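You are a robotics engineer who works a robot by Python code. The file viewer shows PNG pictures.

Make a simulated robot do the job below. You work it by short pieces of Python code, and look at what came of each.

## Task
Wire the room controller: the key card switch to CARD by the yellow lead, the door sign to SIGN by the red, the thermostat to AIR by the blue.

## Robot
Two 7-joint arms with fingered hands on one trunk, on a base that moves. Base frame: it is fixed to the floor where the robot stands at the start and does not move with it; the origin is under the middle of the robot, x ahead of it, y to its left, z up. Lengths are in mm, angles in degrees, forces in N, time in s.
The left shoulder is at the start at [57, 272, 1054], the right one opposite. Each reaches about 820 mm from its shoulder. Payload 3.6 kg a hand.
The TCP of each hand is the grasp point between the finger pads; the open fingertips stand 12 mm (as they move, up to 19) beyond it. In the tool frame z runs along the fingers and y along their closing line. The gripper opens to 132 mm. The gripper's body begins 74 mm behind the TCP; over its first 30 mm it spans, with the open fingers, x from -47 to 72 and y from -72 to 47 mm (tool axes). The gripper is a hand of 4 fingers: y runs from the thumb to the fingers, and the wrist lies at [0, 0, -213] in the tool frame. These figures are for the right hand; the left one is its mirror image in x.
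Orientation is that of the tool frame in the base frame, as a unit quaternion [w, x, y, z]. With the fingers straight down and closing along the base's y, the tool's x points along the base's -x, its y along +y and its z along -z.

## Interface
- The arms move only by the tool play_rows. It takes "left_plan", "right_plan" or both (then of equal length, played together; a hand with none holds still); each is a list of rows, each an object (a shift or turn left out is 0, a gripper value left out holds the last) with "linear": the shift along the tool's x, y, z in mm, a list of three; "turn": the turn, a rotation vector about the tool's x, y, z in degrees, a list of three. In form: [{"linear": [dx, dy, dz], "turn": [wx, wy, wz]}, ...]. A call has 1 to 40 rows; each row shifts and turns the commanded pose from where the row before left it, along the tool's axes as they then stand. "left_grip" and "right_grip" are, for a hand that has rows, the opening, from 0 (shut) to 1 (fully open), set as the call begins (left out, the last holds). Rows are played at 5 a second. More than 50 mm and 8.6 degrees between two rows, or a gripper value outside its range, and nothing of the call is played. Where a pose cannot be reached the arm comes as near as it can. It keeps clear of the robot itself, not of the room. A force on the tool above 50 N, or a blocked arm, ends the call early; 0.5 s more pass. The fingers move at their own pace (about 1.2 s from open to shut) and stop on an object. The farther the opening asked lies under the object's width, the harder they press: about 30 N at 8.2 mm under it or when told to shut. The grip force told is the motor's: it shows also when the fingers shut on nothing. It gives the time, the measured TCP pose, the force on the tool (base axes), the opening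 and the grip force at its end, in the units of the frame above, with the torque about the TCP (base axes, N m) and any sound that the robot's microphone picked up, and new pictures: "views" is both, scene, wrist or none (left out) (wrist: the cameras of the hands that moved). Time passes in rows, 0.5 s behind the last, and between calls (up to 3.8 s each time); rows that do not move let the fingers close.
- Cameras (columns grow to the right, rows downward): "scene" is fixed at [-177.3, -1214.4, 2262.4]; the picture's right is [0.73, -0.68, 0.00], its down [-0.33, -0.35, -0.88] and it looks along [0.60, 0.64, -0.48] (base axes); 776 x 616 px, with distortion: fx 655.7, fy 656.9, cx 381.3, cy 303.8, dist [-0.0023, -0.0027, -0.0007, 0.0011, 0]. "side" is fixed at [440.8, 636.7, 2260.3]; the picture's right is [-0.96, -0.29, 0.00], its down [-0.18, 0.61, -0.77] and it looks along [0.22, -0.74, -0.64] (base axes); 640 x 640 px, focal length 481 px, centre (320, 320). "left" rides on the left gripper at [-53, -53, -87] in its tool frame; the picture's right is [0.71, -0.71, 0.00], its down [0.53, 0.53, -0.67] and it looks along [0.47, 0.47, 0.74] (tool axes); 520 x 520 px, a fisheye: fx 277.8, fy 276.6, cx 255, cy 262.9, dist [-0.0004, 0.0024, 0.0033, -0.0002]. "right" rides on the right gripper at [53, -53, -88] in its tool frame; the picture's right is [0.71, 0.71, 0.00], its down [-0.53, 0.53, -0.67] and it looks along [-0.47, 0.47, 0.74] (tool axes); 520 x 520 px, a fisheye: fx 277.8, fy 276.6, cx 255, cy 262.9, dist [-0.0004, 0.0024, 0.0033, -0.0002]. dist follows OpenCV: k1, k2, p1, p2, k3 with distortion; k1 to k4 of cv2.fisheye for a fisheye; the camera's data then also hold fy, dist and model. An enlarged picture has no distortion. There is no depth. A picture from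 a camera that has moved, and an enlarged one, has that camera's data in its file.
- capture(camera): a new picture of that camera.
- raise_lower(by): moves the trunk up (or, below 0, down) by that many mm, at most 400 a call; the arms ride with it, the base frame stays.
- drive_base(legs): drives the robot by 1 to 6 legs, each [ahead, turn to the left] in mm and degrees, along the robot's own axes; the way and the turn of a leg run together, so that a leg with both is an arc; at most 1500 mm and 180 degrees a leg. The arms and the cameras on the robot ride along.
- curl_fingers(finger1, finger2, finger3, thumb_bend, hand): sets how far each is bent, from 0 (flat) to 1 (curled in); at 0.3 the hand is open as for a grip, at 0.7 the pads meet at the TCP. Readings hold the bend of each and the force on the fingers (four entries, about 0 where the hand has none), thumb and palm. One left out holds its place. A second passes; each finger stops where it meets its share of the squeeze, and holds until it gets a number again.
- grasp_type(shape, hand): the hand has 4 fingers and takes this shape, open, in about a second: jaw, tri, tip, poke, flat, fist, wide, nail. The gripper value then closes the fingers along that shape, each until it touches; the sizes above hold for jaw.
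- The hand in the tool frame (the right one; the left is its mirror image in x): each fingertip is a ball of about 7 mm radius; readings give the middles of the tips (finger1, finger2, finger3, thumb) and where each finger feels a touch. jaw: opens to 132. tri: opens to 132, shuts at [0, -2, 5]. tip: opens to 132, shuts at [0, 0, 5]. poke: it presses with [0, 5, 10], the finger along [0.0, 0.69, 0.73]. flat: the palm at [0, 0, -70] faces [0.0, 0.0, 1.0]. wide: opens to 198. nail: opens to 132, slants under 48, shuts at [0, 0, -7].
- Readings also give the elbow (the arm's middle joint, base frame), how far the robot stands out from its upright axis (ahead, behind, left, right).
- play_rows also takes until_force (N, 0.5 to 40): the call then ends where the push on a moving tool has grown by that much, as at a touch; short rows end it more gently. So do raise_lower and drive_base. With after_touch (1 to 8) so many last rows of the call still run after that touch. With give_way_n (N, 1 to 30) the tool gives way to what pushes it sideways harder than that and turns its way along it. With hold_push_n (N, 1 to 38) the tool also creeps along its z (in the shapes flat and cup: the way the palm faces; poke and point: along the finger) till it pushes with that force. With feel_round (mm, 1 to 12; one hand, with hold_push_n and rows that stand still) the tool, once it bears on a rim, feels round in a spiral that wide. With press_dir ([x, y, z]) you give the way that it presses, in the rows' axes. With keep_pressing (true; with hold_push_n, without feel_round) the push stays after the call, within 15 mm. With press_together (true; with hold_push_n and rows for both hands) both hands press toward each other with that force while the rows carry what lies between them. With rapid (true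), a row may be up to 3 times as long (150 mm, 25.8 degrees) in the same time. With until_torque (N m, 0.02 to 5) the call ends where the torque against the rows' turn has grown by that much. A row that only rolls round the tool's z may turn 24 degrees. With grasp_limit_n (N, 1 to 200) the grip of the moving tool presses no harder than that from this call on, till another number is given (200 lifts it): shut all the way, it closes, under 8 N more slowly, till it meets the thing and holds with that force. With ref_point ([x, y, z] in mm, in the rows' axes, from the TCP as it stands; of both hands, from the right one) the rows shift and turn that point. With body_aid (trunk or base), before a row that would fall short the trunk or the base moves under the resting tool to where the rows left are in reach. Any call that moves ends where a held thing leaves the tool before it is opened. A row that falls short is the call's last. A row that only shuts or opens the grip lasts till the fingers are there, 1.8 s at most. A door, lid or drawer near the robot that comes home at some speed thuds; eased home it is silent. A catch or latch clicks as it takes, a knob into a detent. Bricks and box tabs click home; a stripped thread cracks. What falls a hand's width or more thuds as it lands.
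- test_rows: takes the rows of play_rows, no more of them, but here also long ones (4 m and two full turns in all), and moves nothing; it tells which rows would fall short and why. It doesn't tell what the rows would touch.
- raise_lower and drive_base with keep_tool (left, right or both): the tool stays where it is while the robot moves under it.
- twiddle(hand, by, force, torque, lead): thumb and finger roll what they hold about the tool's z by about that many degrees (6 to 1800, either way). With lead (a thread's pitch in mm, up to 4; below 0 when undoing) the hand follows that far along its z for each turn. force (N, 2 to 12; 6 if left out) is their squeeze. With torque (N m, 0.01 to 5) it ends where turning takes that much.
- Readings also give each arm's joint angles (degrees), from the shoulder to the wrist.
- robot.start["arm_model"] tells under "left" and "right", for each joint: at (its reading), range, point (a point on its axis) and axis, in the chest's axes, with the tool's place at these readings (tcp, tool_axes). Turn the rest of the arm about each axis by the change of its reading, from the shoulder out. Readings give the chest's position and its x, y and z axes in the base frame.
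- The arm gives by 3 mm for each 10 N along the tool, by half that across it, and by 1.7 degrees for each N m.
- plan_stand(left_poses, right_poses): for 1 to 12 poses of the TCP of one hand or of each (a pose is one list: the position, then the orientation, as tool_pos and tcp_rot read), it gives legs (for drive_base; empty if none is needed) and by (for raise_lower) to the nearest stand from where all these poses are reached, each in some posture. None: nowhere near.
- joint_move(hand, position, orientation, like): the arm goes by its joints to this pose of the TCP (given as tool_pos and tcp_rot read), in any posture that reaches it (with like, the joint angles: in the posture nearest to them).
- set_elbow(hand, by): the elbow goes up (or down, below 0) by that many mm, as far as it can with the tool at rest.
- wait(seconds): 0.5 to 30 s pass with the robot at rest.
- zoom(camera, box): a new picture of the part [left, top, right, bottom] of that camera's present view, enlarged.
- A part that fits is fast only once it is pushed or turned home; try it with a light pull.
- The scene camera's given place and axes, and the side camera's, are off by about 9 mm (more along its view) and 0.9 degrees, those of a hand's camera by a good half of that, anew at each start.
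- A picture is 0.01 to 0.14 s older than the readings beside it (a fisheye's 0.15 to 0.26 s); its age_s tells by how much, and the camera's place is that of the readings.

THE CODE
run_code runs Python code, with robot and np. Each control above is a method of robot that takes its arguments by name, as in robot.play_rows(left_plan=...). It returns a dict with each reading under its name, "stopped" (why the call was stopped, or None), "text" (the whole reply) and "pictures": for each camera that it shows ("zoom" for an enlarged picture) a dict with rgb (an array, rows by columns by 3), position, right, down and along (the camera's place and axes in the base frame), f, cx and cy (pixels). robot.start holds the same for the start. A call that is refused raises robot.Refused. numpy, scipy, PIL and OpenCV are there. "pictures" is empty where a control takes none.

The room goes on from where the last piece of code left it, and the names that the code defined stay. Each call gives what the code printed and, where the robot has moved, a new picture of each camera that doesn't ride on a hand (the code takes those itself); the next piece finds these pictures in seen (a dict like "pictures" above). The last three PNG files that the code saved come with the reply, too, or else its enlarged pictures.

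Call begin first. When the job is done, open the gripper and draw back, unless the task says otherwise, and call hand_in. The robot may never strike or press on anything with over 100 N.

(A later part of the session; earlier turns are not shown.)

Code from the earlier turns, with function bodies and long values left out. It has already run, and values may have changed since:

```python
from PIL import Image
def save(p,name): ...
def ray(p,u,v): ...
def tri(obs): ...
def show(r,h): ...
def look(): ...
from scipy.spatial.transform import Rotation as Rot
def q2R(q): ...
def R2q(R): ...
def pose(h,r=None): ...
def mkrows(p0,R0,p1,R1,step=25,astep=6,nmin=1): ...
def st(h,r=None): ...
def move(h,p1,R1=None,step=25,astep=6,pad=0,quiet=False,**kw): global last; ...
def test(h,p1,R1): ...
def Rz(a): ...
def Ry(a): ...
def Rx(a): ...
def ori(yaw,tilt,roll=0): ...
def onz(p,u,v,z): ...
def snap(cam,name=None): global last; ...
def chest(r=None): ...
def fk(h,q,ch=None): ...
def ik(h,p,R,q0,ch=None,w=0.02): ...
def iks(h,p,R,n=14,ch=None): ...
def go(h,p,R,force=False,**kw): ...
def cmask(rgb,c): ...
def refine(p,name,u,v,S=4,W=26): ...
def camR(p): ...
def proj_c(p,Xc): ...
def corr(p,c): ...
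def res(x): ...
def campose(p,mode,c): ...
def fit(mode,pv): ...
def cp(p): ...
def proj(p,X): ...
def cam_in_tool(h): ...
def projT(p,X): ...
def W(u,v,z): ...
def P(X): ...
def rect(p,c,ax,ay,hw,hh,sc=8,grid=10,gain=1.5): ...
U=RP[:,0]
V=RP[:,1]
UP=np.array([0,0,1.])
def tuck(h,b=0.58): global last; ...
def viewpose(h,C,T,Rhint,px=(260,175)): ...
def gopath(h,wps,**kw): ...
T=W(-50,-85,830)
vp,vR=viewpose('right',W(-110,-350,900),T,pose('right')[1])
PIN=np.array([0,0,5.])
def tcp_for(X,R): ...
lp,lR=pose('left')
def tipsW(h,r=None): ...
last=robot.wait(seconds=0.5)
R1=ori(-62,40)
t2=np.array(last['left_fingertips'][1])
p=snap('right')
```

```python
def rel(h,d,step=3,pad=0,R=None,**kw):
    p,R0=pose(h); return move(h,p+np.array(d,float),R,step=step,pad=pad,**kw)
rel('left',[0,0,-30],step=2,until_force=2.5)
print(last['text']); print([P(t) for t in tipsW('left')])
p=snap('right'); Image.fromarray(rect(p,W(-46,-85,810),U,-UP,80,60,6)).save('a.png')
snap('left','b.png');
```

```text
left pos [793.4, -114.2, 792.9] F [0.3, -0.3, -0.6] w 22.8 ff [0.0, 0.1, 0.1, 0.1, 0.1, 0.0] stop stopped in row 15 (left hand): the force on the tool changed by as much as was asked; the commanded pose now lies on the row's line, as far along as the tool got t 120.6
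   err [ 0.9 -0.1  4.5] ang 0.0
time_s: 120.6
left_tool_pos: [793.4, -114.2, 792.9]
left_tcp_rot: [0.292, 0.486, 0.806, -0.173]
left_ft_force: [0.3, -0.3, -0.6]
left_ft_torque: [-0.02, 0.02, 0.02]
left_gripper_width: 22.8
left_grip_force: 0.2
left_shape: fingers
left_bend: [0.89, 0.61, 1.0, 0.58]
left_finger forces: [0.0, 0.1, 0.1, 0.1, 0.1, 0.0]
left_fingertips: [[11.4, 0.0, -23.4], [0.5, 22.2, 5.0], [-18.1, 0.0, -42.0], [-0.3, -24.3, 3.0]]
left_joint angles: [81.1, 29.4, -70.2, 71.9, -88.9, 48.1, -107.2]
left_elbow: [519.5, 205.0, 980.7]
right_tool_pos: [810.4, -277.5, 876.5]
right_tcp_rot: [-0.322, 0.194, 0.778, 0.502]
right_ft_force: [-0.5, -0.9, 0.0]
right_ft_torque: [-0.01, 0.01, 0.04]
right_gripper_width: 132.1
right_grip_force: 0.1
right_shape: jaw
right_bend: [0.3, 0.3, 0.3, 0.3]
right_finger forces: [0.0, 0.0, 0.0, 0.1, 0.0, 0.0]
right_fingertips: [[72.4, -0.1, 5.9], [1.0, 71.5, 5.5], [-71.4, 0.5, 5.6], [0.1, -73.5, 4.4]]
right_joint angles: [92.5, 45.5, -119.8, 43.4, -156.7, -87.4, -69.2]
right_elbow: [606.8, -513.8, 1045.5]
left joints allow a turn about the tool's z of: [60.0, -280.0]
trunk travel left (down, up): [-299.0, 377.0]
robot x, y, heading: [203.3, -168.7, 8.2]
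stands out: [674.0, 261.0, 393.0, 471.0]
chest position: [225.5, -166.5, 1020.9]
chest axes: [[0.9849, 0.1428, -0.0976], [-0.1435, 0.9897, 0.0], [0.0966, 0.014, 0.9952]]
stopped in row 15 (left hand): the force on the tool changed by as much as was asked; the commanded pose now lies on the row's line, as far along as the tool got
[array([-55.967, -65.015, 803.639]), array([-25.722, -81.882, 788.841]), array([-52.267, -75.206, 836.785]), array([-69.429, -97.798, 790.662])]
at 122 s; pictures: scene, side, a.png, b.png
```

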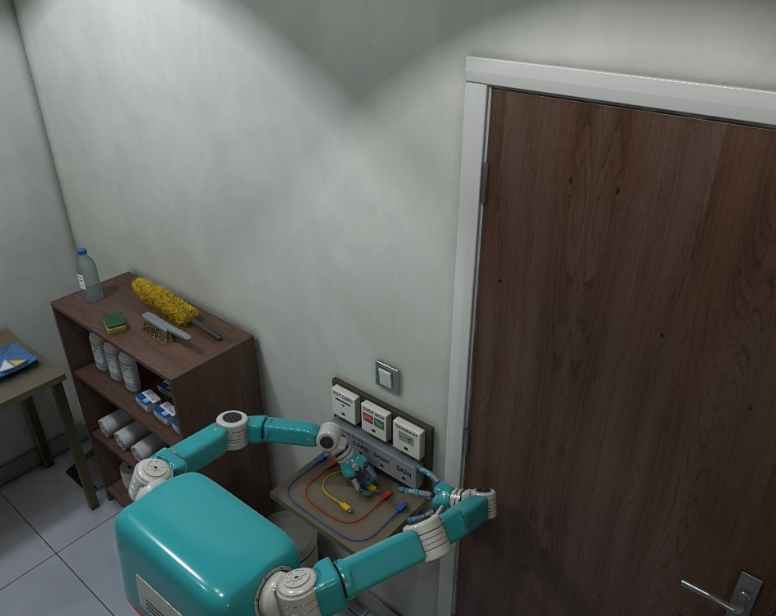

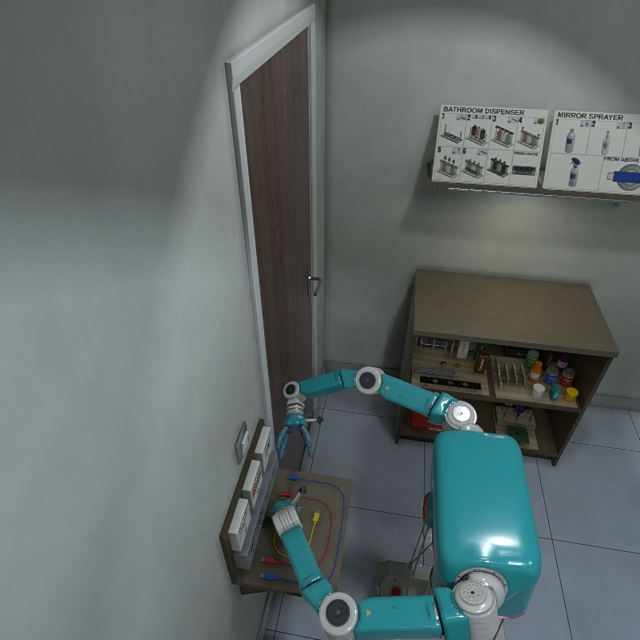

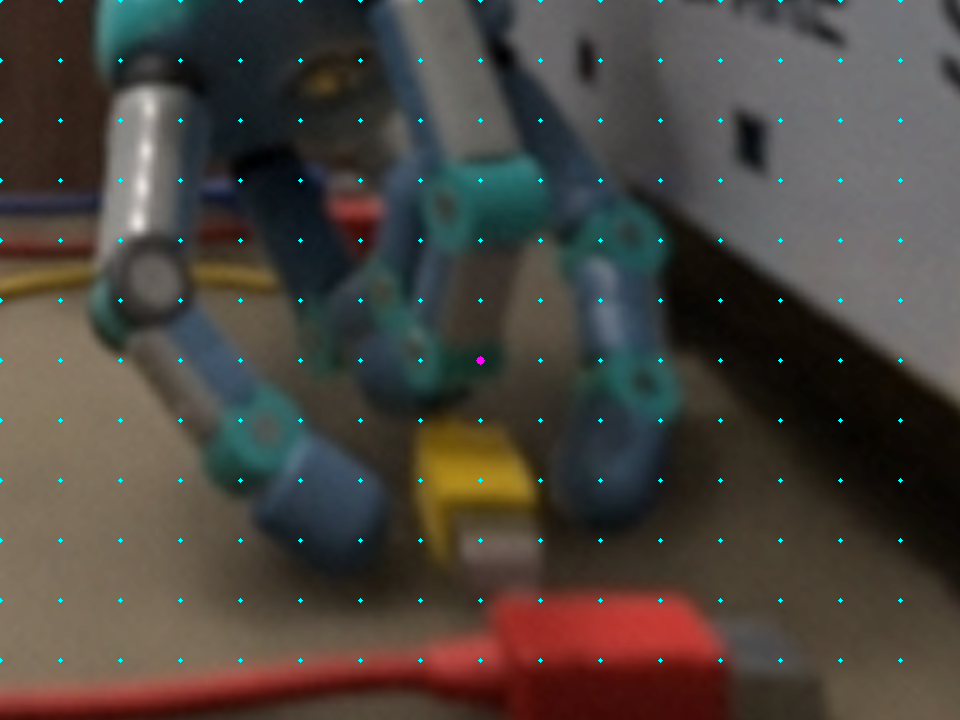

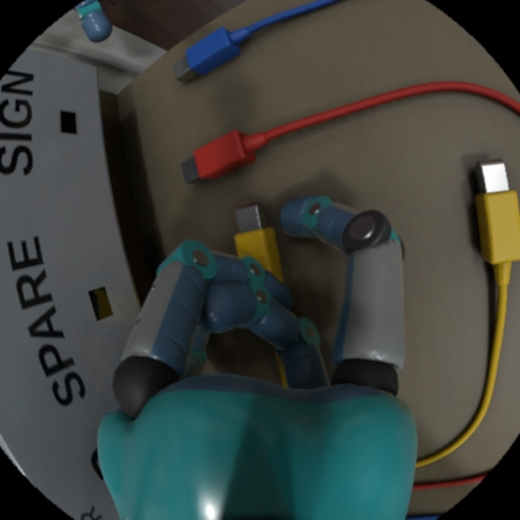

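```python
t2=np.array(last['left_fingertips'][1])
move('left',W(-45,-84,789.5)-R1@t2,R1,step=3,until_force=4)
R2=ori(-86,40)
move('left',W(-44,-84.5,789.5)-R2@t2,R2,step=3,astep=3)
print([P(t) for t in tipsW('left')])
p=snap('right'); Image.fromarray(rect(p,W(-56,-85,810),U,-UP,80,60,6)).save('a.png')
p=snap('left','b.png'); Image.fromarray(rect(p,W(-56,-85,793),-V,-U,50,40,8)).save('c.png')
```

```text
left pos [773.9, -117.1, 794.3] F [0.1, -0.1, -0.6] w 22.8 ff [0.0, 0.0, 0.0, 0.0, 0.1, 0.1] stop None t 123.6
   err [-0.36   1.676  0.431] ang 0.3
left pos [774.4, -110.9, 793.2] F [-0.3, -0.3, -0.2] w 22.8 ff [0.1, 0.1, 0.0, 0.0, 0.0, 0.1] stop None t 125.7
   err [ 0.513 -1.075 -0.669] ang 0.2
[array([-64.642, -57.774, 803.748]), array([-43.587, -86.602, 788.677]), array([-65.089, -68.339, 836.981]), array([-90.322, -82.41 , 791.181])]
at 127 s; pictures: scene, side, a.png, b.png, c.png
```

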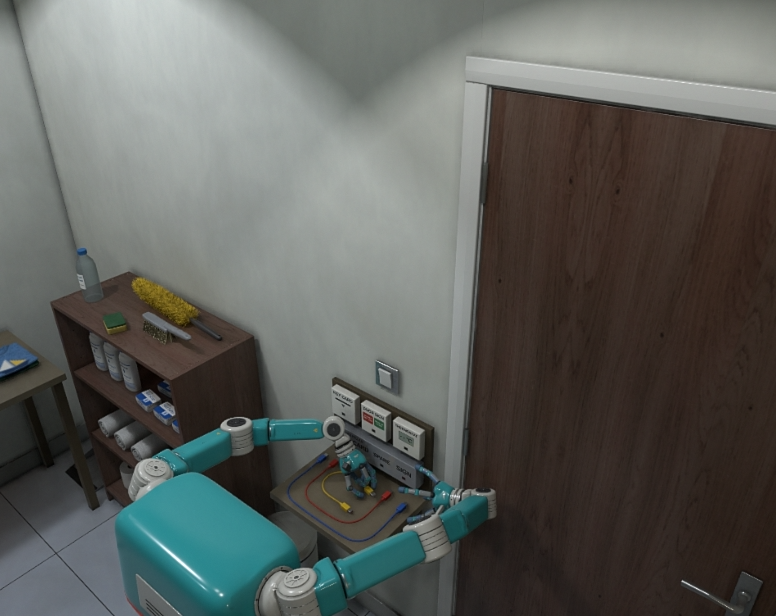

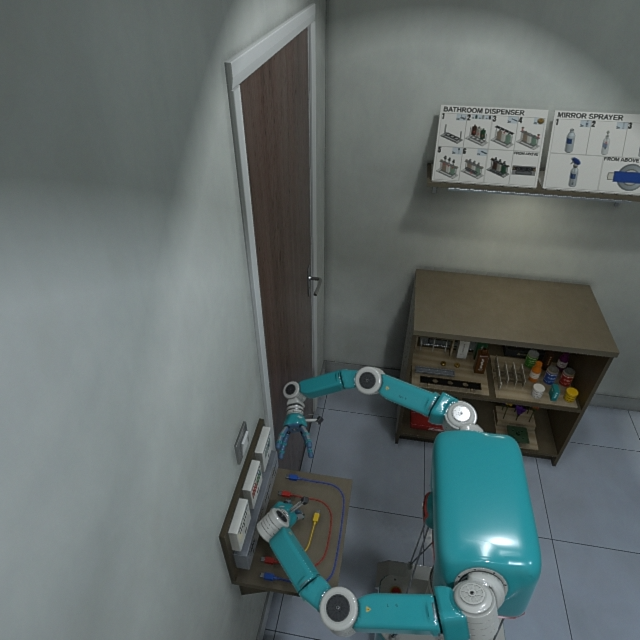

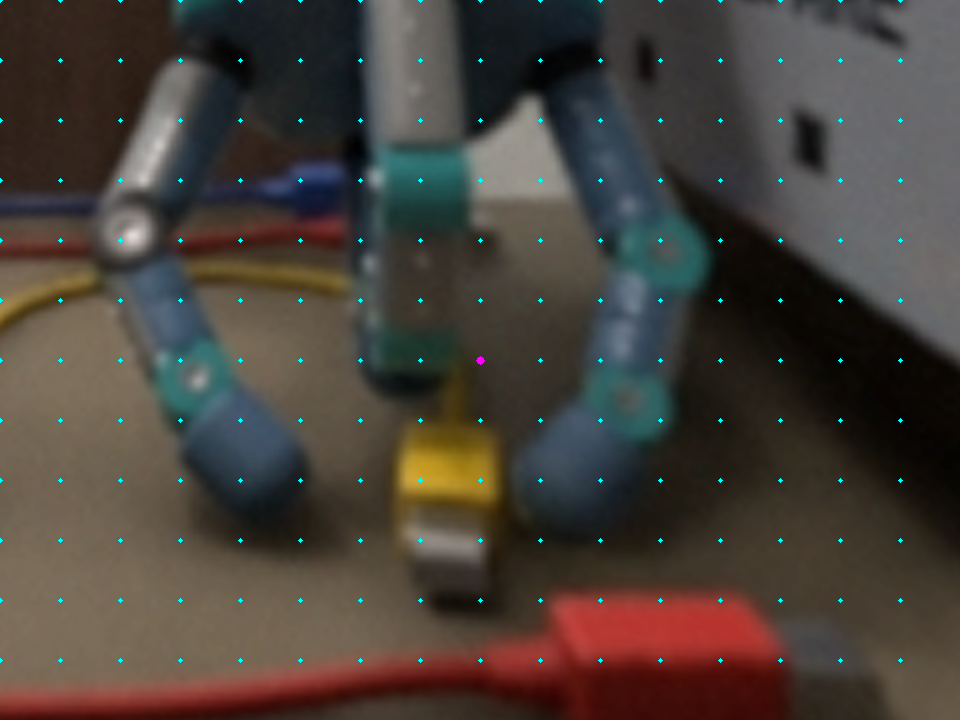

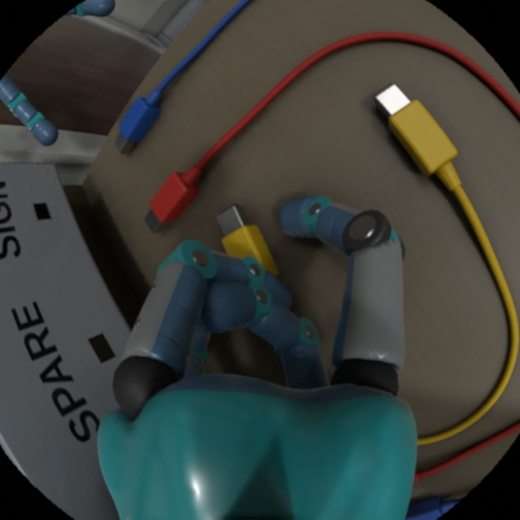

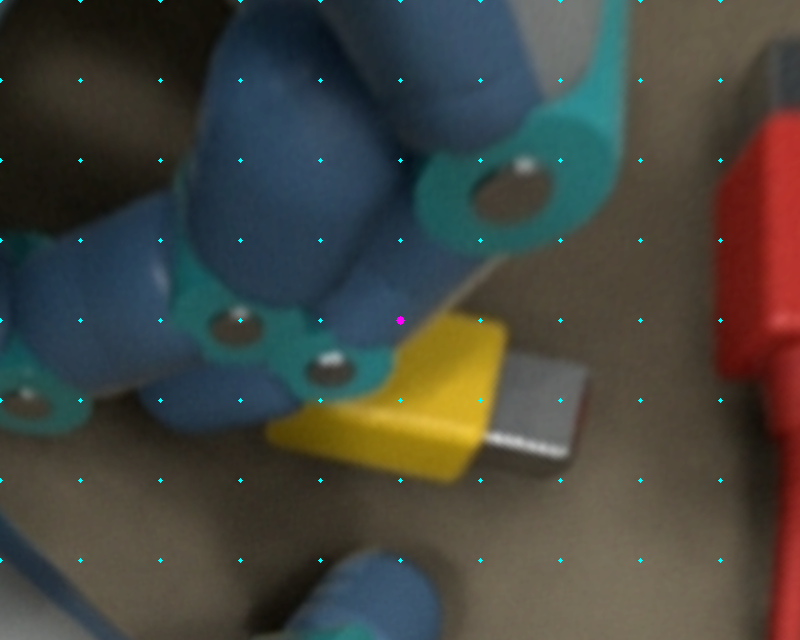

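```python
R2=ori(-95,40)
move('left',tcp_for(W(-64,-81,788.8),R2),R2,step=2,astep=2,until_force=4)
robot.curl_fingers(finger2=0.63,thumb_bend=0.62,hand='left'); last=robot.wait(seconds=0.5); show(last,'left')
print([P(t) for t in tipsW('left')])
p=snap('right'); a=rect(p,W(-60,-85,805),U,-UP,60,45,7)
last=robot.curl_fingers(finger2=0.72,thumb_bend=0.72,hand='left'); show(last,'left'); last=robot.wait(seconds=1); show(last,'left')
print(last['text'])
p=snap('right'); Image.fromarray(np.hstack([a,rect(p,W(-60,-85,805),U,-UP,60,45,7)])).save('a.png')
p=snap('left','b.png')
```

```text
left pos [776.9, -106.8, 791.8] F [-0.8, -0.4, 0.6] w 22.8 ff [0.1, 0.2, 0.0, 0.0, 0.0, 0.0] stop stopped in row 5 (left hand): the force on the tool changed by as much as was asked; the commanded pose now lies on the row's line, as far along as the tool got t 129.4
   err [ 0.366  0.128 -0.83 ] ang 0.4
left pos [778.2, -105.8, 792.5] w 14.3 bend [0.89, 0.62, 1.0, 0.64] tips [[11.4, 0.0, -23.4], [0.9, 20.7, 5.3], [-18.1, 0.0, -42.0], [-0.1, -14.8, -0.1]] stop None
[array([-56.754, -53.641, 803.067]), array([-41.801, -83.788, 787.902]), array([-58.95 , -64.012, 836.291]), array([-76.032, -73.97 , 792.615])]
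left pos [776.3, -108.1, 793.5] w 9.4 bend [0.89, 0.59, 1.0, 0.74] tips [[11.4, 0.0, -23.4], [0.2, 23.2, 7.0], [-18.1, 0.0, -42.0], [0.1, -0.6, -0.5]] stop None
left pos [776.5, -108.2, 793.4] w 8.3 bend [0.89, 0.59, 1.0, 0.71] tips [[11.4, 0.0, -23.4], [-0.1, 23.1, 7.5], [-18.1, 0.0, -42.0], [0.0, -0.7, -2.4]] stop None
time_s: 134.4
left_tool_pos: [776.5, -108.2, 793.4]
left_tcp_rot: [0.234, 0.691, 0.636, -0.251]
left_ft_force: [-1.7, 0.3, 7.0]
left_mean force: [-1.9, 0.71, 6.34]
left_ft_torque: [-0.03, -0.17, 0.0]
left_gripper_width: 8.3
left_grip_force: 11.1
left_shape: fingers
left_bend: [0.89, 0.59, 1.0, 0.71]
left_finger forces: [0.0, 14.1, 0.1, 0.0, 7.5, 0.0]
left_fingertips: [[11.4, 0.0, -23.4], [-0.1, 23.1, 7.5], [-18.1, 0.0, -42.0], [0.0, -0.7, -2.4]]
left_touch: [-, [1.3, 20.8, 9.6], -, [-0.3, 2.5, 4.3]]
left_joint angles: [81.5, 20.4, -61.2, 47.2, -69.5, 71.6, -159.0]
left_elbow: [525.3, 162.2, 974.4]
right_tool_pos: [809.9, -277.8, 876.5]
right_tcp_rot: [-0.322, 0.194, 0.778, 0.503]
right_ft_force: [-0.7, 0.0, 0.6]
right_mean force: [0.14, -0.09, 0.06]
right_ft_torque: [0.01, -0.01, 0.01]
right_gripper_width: 132.1
right_grip_force: 0.0
right_shape: jaw
right_bend: [0.3, 0.3, 0.3, 0.3]
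right_finger forces: [0.0, 0.0, 0.1, 0.1, 0.0, 0.0]
right_fingertips: [[72.4, -0.1, 5.9], [1.0, 71.5, 5.5], [-71.4, 0.5, 5.6], [0.1, -73.5, 4.4]]
right_joint angles: [92.4, 45.5, -119.8, 43.3, -156.7, -87.4, -69.2]
right_elbow: [606.8, -513.8, 1045.5]
trunk travel left (down, up): [-299.0, 377.0]
robot x, y, heading: [203.3, -168.7, 8.2]
stands out: [673.0, 261.0, 356.0, 471.0]
chest position: [224.4, -167.5, 1021.5]
chest axes: [[0.985, 0.1428, -0.0969], [-0.1435, 0.9897, -0.0001], [0.0959, 0.014, 0.9953]]
at 135 s; pictures: scene, side, a.png, b.png
```

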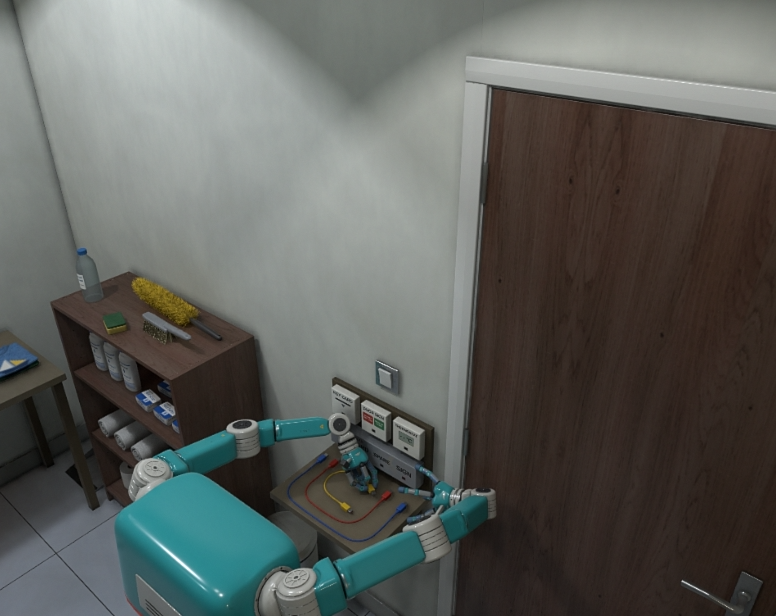

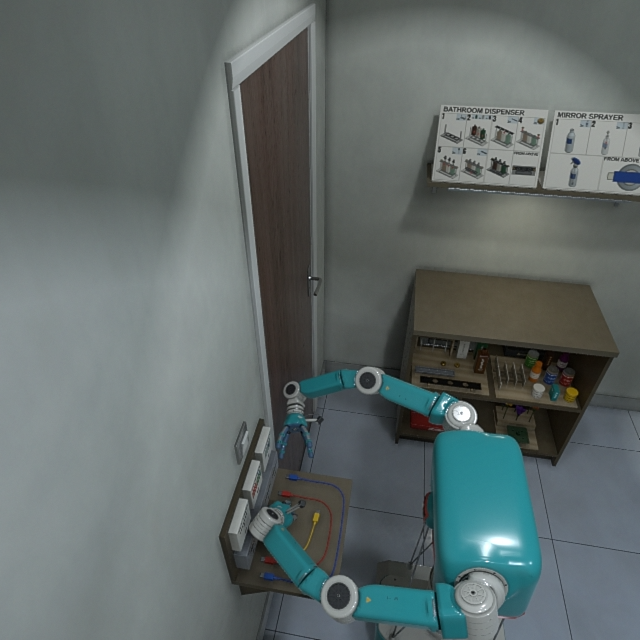

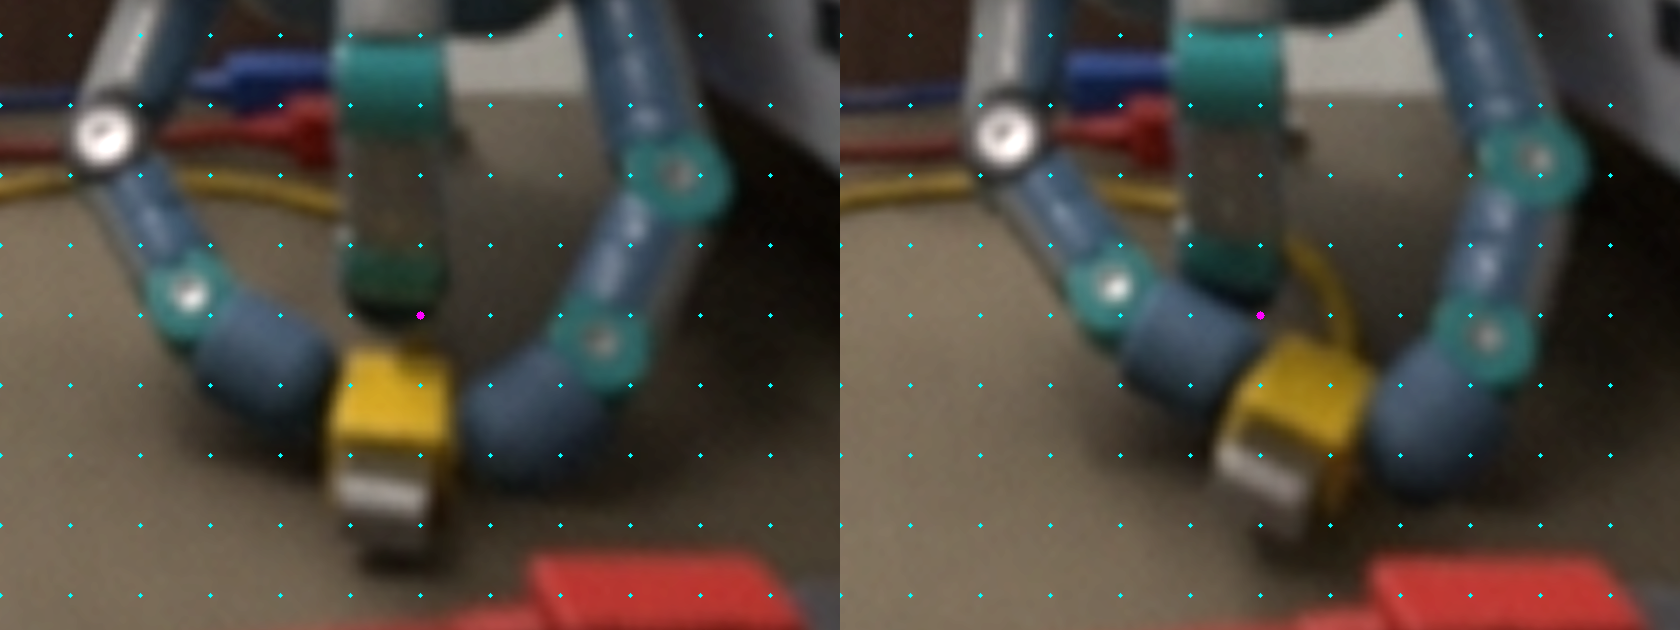

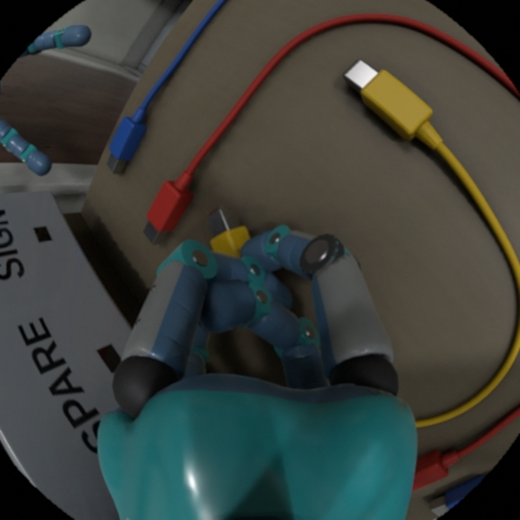

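```python
robot.curl_fingers(thumb_bend=0.58,finger2=0.58,hand='left'); last=robot.wait(seconds=0.5); show(last,'left')
rel('left',-U*4+UP*45,step=8)
rel('left',-U*30,step=15)
def cf(h,wait=0.5,**kw):
    global last
    robot.curl_fingers(hand=h,**kw); last=robot.wait(seconds=wait); print(kw,last[h+'_bend'],last[h+'_fingertips'],last[h+'_finger forces'])
for b in [0.5,0.55,0.6,0.63,0.66,0.7]:
    cf('left',finger2=b,thumb_bend=b)
p=snap('right','a.png')
```

```text
left pos [777.5, -107.3, 791.8] w 20.6 bend [0.89, 0.6, 1.0, 0.58] tips [[11.4, 0.0, -23.4], [0.7, 24.6, 5.2], [-18.1, 0.0, -42.0], [0.4, -22.7, 2.4]] stop None
left pos [772.1, -109.0, 836.6] F [0.1, 1.0, 0.3] w 23.3 ff [0.0, 0.1, 0.1, 0.0, 0.0, 0.0] stop None t 138.9
   err [-1.431 -1.206 -0.2  ] ang 0.4
left pos [742.5, -111.5, 834.4] F [-1.2, 0.0, 0.2] w 23.3 ff [0.0, 0.0, 0.1, 0.0, 0.0, 0.0] stop None t 139.9
   err [ 0.17   1.208 -2.2  ] ang 0.0
{'finger2': 0.5, 'thumb_bend': 0.5} [0.89, 0.5, 1.0, 0.41] [[11.4, 0.0, -23.4], [-0.2, 40.3, 4.9], [-18.1, 0.0, -42.0], [-0.2, -36.0, 4.6]] [0.0, 0.0, 0.0, 0.0, 0.0, 0.0]
{'finger2': 0.55, 'thumb_bend': 0.55} [0.89, 0.55, 1.0, 0.56] [[11.4, 0.0, -23.4], [0.1, 32.1, 4.6], [-18.1, 0.0, -42.0], [-0.1, -28.1, 3.8]] [0.0, 0.0, 0.0, 0.0, 0.1, 0.0]
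{'finger2': 0.6, 'thumb_bend': 0.6} [0.89, 0.6, 1.0, 0.61] [[11.4, 0.0, -23.4], [0.4, 22.5, 4.7], [-18.1, 0.0, -42.0], [0.3, -20.1, 2.6]] [0.1, 0.0, 0.0, 0.0, 0.0, 0.0]
{'finger2': 0.63, 'thumb_bend': 0.63} [0.89, 0.63, 1.0, 0.64] [[11.4, 0.0, -23.4], [-1.3, 18.4, 4.8], [-18.1, 0.0, -42.0], [-0.1, -16.9, 4.1]] [0.0, 0.0, 0.1, 0.0, 0.1, 0.0]
{'finger2': 0.66, 'thumb_bend': 0.66} [0.89, 0.66, 1.0, 0.7] [[11.4, 0.0, -23.4], [-0.3, 13.1, 4.5], [-18.1, 0.0, -42.0], [-0.4, -12.1, 5.0]] [0.0, 0.0, 0.1, 0.0, 0.0, 0.0]
{'finger2': 0.7, 'thumb_bend': 0.7} [0.89, 0.7, 1.0, 0.71] [[11.4, 0.0, -23.4], [0.0, 6.5, 4.9], [-18.1, 0.0, -42.0], [0.6, -6.4, 5.0]] [0.1, 0.0, 0.0, 0.0, 0.0, 0.0]
at 149 s; pictures: scene, side, a.png
```

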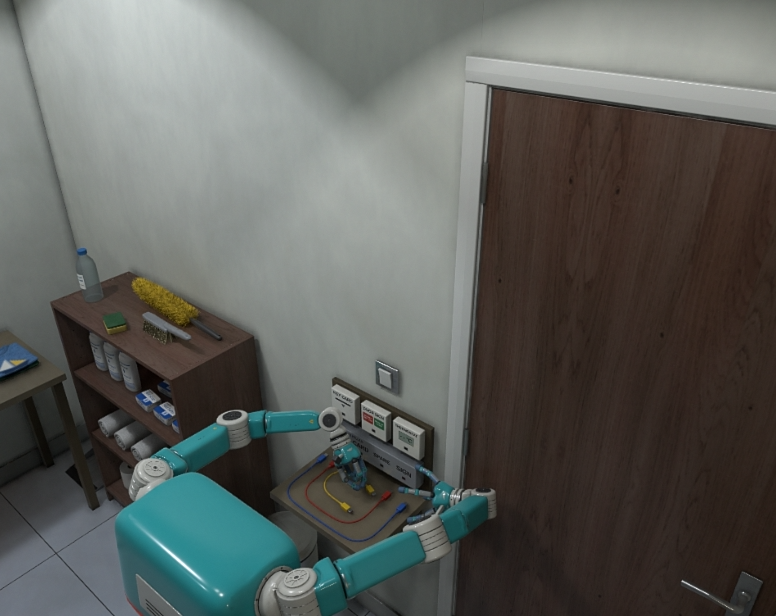

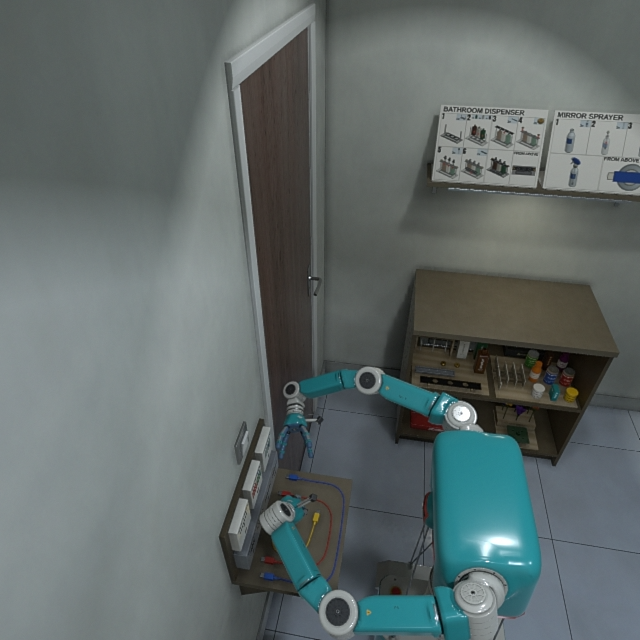

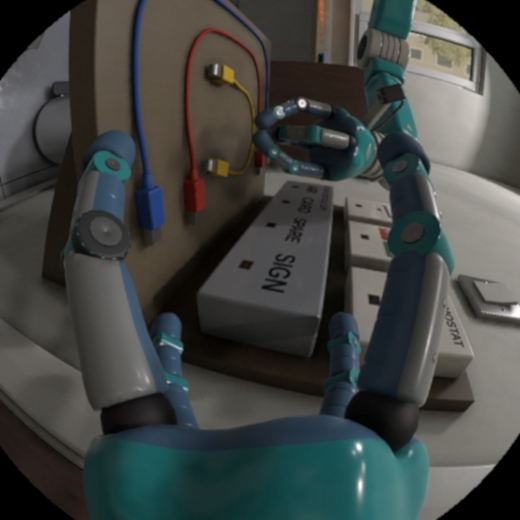

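```python
cf('left',finger2=0.6,thumb_bend=0.58)
R2=ori(-90,40)
move('left',tcp_for(W(-72,-55,835),R2),R2,step=10)
p=snap('left','b.png'); Image.fromarray(rect(p,W(-56,-85,793),-V,-U,50,40,8)).save('c.png')
```

```text
{'finger2': 0.6, 'thumb_bend': 0.58} [0.89, 0.6, 1.0, 0.58] [[11.4, 0.0, -23.4], [-0.7, 22.9, 5.3], [-18.1, 0.0, -42.0], [-0.3, -25.1, 3.2]] [0.1, 0.0, 0.1, 0.0, 0.0, 0.1]
left pos [765.8, -82.0, 839.3] F [0.1, -0.7, 0.1] w 23.1 ff [0.1, 0.1, 0.0, 0.0, 0.1, 0.1] stop None t 152.0
   err [0.698 0.104 0.47 ] ang 0.2
at 152 s; pictures: scene, side, b.png, c.png
```

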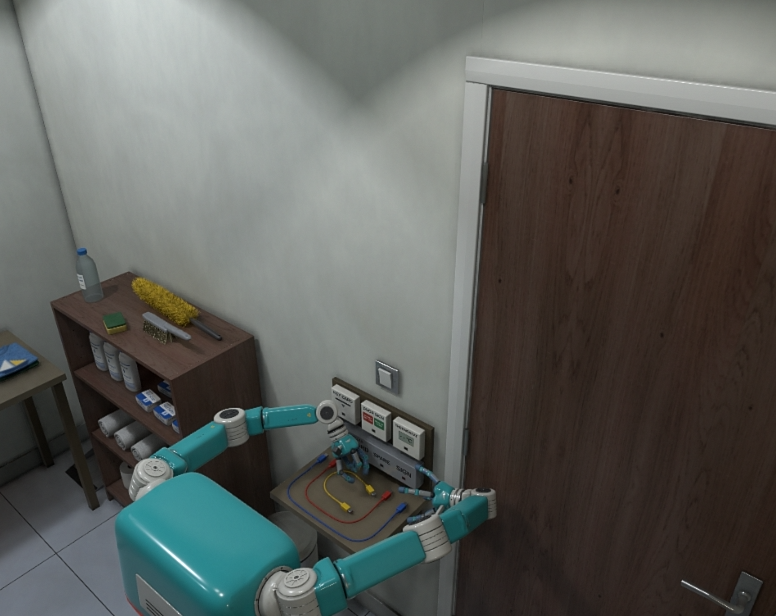

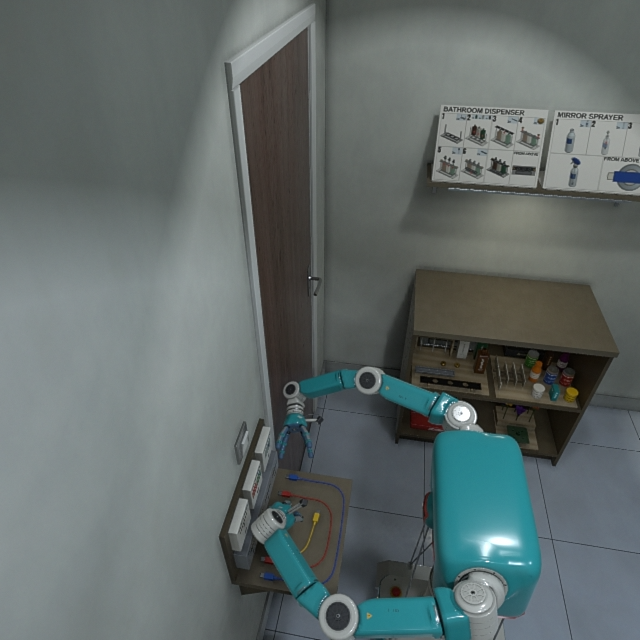

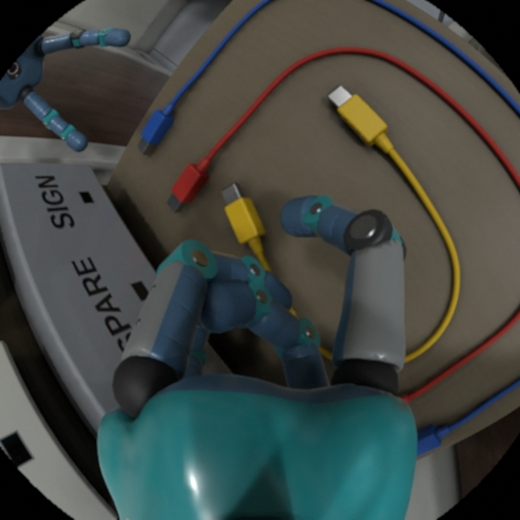

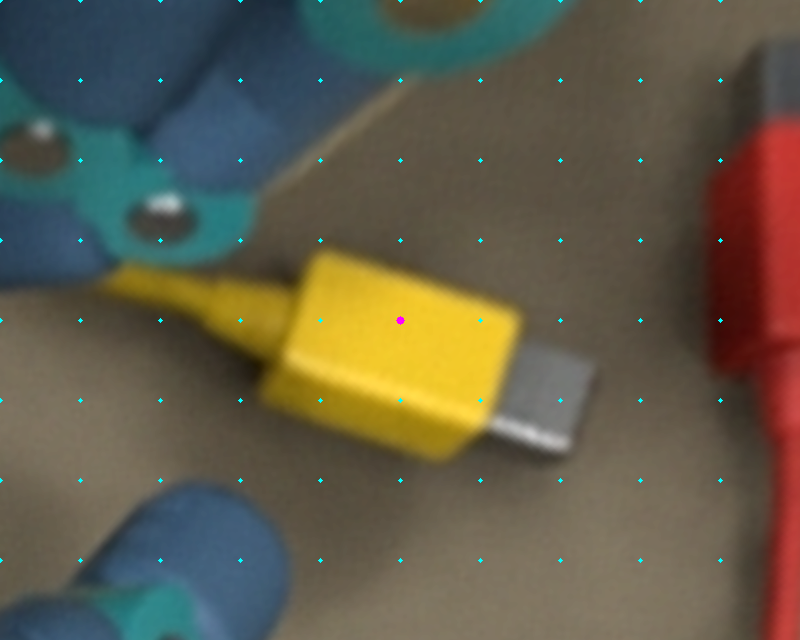

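```python
R1=ori(-72,40); t2=np.array([0,22.5,5])
move('left',W(-35,-76,812)-R1@t2,R1,step=10)
move('left',W(-35,-76,790)-R1@t2,R1,step=3,until_force=3)
move('left',W(-58,-79,790)-R1@t2,R1,step=3,until_force=4)
print([P(t) for t in tipsW('left')])
rel('left',U*3,step=3)
rel('left',UP*25,step=10)
R2=ori(-85,40)
move('left',tcp_for(W(-78,-55,835),R2),R2,step=10)
p=snap('left','b.png'); Image.fromarray(rect(p,W(-70,-85,793),-V,-U,50,40,8)).save('c.png')
```

```text
left pos [782.5, -105.4, 816.3] F [-0.5, 0.1, -0.5] w 23.1 ff [0.0, 0.0, 0.0, 0.0, 0.1, 0.0] stop None t 153.7
   err [0.478 0.08  0.47 ] ang 0.5
left pos [782.0, -106.5, 795.4] F [0.3, 0.3, 0.4] w 23.1 ff [0.0, 0.1, 0.0, 0.1, 0.0, 0.0] stop None t 156.2
   err [-0.022 -1.02   1.57 ] ang 0.2
left pos [757.7, -109.9, 791.8] F [0.0, -0.3, 0.2] w 23.1 ff [0.0, 0.1, 0.0, 0.0, 0.1, 0.0] stop None t 158.3
   err [-1.869  1.4   -2.03 ] ang 0.4
[array([-86.939, -55.2  , 802.519]), array([-59.141, -77.971, 788.259]), array([-85.008, -65.839, 835.674]), array([-106.583,  -85.487,  789.432])]
left pos [762.0, -110.1, 793.3] F [0.0, -1.3, -0.3] w 23.1 ff [0.0, 0.1, 0.1, 0.0, 0.1, 0.0] stop None t 158.9
   err [ 1.323 -0.571  1.5  ] ang 0.1
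left pos [761.7, -109.3, 818.4] F [0.3, 0.2, -0.3] w 23.1 ff [0.0, 0.1, 0.1, 0.1, 0.1, 0.0] stop None t 159.8
   err [-0.3  0.8  0.1] ang 0.0
left pos [758.0, -81.9, 839.4] F [0.1, -0.8, 0.1] w 23.1 ff [0.0, 0.1, 0.0, 0.0, 0.0, 0.0] stop None t 161.2
   err [-0.868  0.958  0.57 ] ang 0.3
at 162 s; pictures: scene, side, b.png, c.png
```

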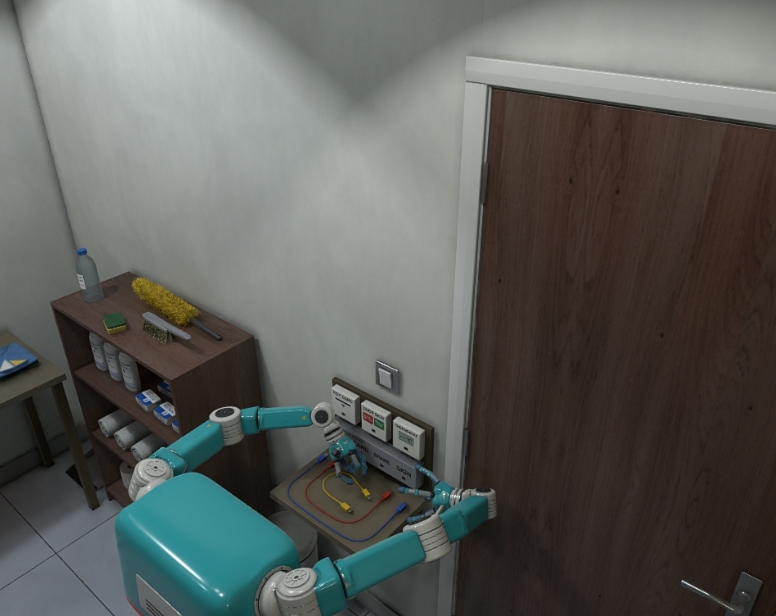

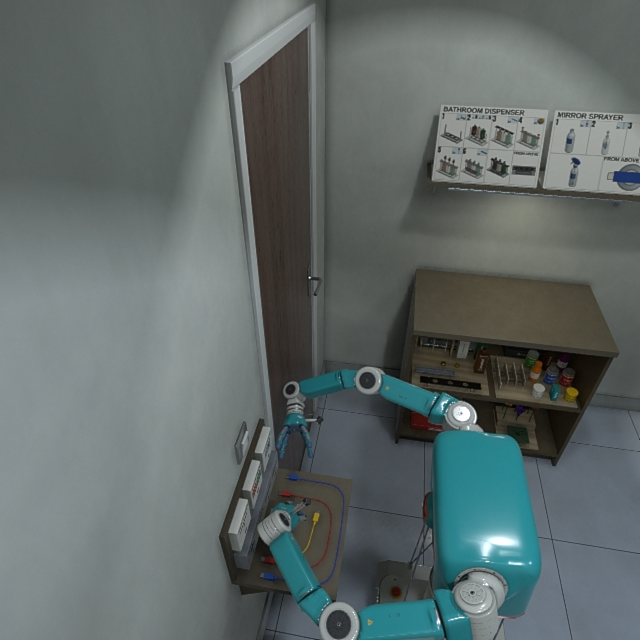

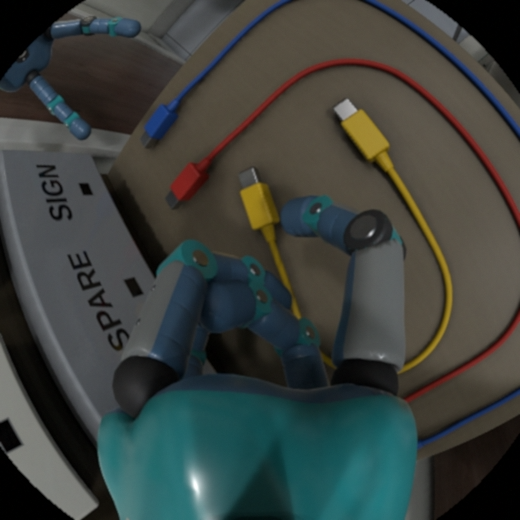

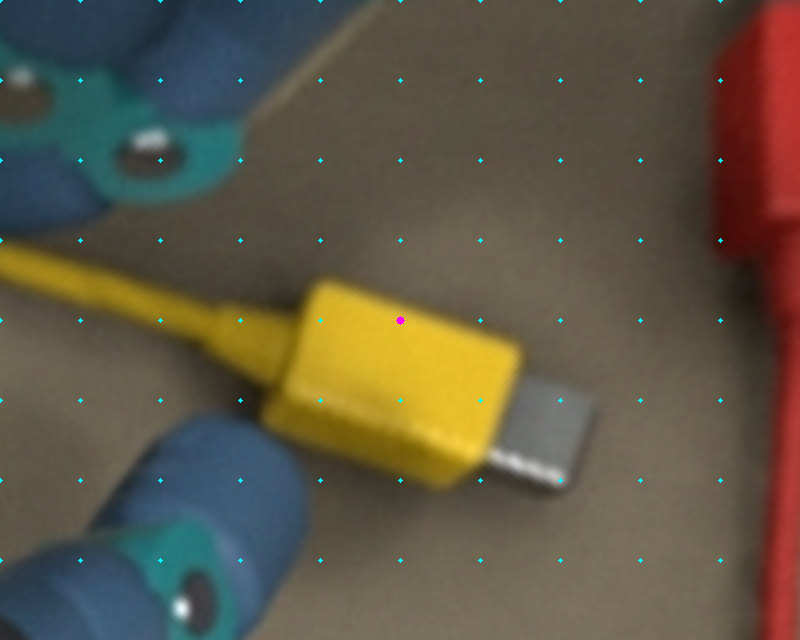

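```python
def hd(yaw): return np.array([np.cos(np.radians(yaw)),np.sin(np.radians(yaw)),0])
def straddle(h,c,yaw,tilt=40,back=2):
    R=ori(yaw,tilt,0 if h=='left' else 180); g=np.array(c,float)-hd(yaw)*back
    g[2]=812; 
    if go(h,tcp_for(g,R),R,step=12) is None: return
    g[2]=797; move(h,tcp_for(g,R),R,step=4,until_force=3,quiet=True)
    if last['stopped']: st(h); return
    g[2]=785; move(h,tcp_for(g,R),R,step=1,until_force=2)
    print('tips',[P(t) for t in tipsW(h)[[1,3]]])
straddle('left',W(-76.3,-85.4,787),-97)
rel('left',UP*1.2,pad=1)
def topview(h,name='c.png',z=None,sc=10):
    p=snap(h); tp,tR=pose(h); f=tR[:,2].copy(); f[2]=0; f/=np.linalg.norm(f); s=np.cross(f,UP)
    o,R=cam_in_tool(h); q=dict(p); 
    c=PIN+tR.T@(UP*(z if z is not None else 3.8))
    im=rectT(p,c,tR.T@f,tR.T@s,40,30,sc); Image.fromarray(im).save(name); return p
def rectT(p,c,ax,ay,hw,hh,sc=8,grid=10,gain=1.5):
    global proj
    old=proj; proj=projT
    try: return rect(p,c,ax,ay,hw,hh,sc,grid,gain)
    finally: proj=old
topview('left')
p=snap('right'); Image.fromarray(rect(p,W(-76,-85,805),U,-UP,60,45,7)).save('a.png')
```

```text
left pos [765.0, -109.6, 814.2] F [0.0, 0.3, -0.5] w 23.1 ff [0.1, 0.0, 0.1, 0.0, 0.0, 0.1] stop None t 162.9
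   err [-0.228  1.241 -1.63 ] ang 0.3
left pos [764.0, -110.5, 792.9] F [-0.5, 0.9, 3.1] w 23.1 ff [0.0, 2.0, 0.1, 0.0, 0.1, 0.1] stop stopped in row 11 (left hand): the force on the tool changed by as much as was asked; the commanded pose now lies on the row's line, as far along as the tool got t 166.9
   err [-1.228  0.341  4.07 ] ang 0.1
tips [array([-54.962, -89.278, 789.318]), array([-101.101,  -75.934,  790.614])]
left pos [764.7, -111.0, 793.4] F [0.5, -0.1, -1.2] w 23.1 ff [0.1, 0.0, 0.0, 0.0, 0.1, 0.1] stop None t 167.7
   err [ 0.7 -0.5 -0.7] ang 0.1
at 169 s; pictures: scene, side, c.png, a.png
```

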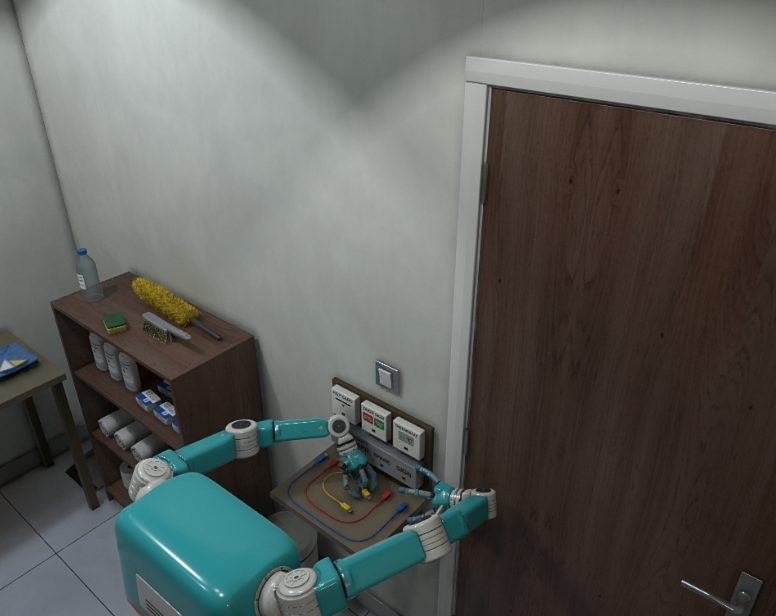

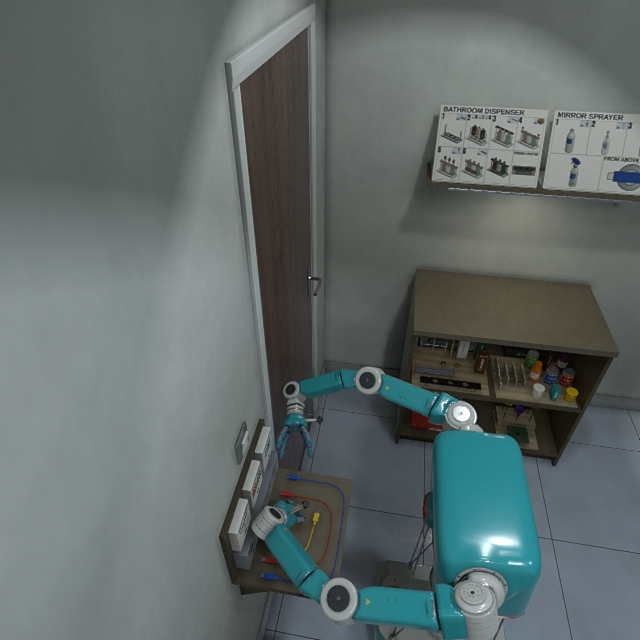

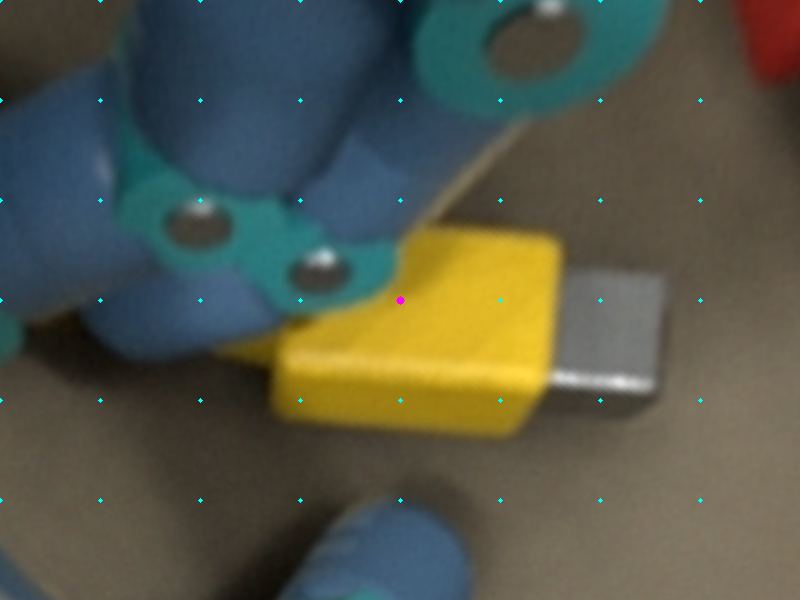

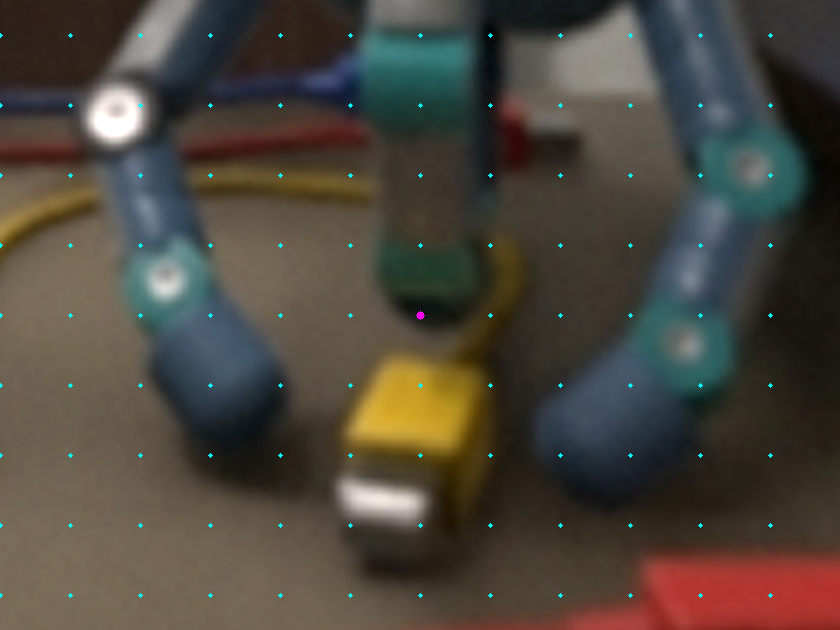

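```python
cf('left',finger2=0.635,thumb_bend=0.63)
cf('left',finger2=0.66,thumb_bend=0.66)
cf('left',finger2=0.70,thumb_bend=0.70,wait=1)
print(last['left_grip_force'],last.get('left_touch'),last['left_mean force'])
topview('left')
p=snap('right'); Image.fromarray(rect(p,W(-76,-85,805),U,-UP,60,45,7)).save('a.png')
```

```text
{'finger2': 0.635, 'thumb_bend': 0.63} [0.89, 0.63, 1.0, 0.64] [[11.4, 0.0, -23.4], [0.0, 18.9, 5.2], [-18.1, 0.0, -42.0], [-0.1, -17.0, 3.5]] [0.1, 0.0, 0.1, 0.0, 0.0, 0.0]
{'finger2': 0.66, 'thumb_bend': 0.66} [0.89, 0.66, 1.0, 0.66] [[11.4, 0.0, -23.4], [-0.3, 13.5, 5.6], [-18.1, 0.0, -42.0], [0.2, -11.7, 0.4]] [0.0, 3.8, 0.0, 0.0, 3.8, 0.1]
{'finger2': 0.7, 'thumb_bend': 0.7} [0.89, 0.55, 1.0, 0.85] [[11.4, 0.0, -23.4], [-0.1, 29.0, 12.8], [-18.1, 0.0, -42.0], [0.0, 7.4, -2.4]] [0.1, 20.1, 0.0, 0.0, 15.7, 0.0]
17.4 [None, [1.6, 26.2, 10.8], None, [0.0, 9.1, 2.5]] [-2.42, 0.51, 5.88]
at 175 s; pictures: scene, side, c.png, a.png
```

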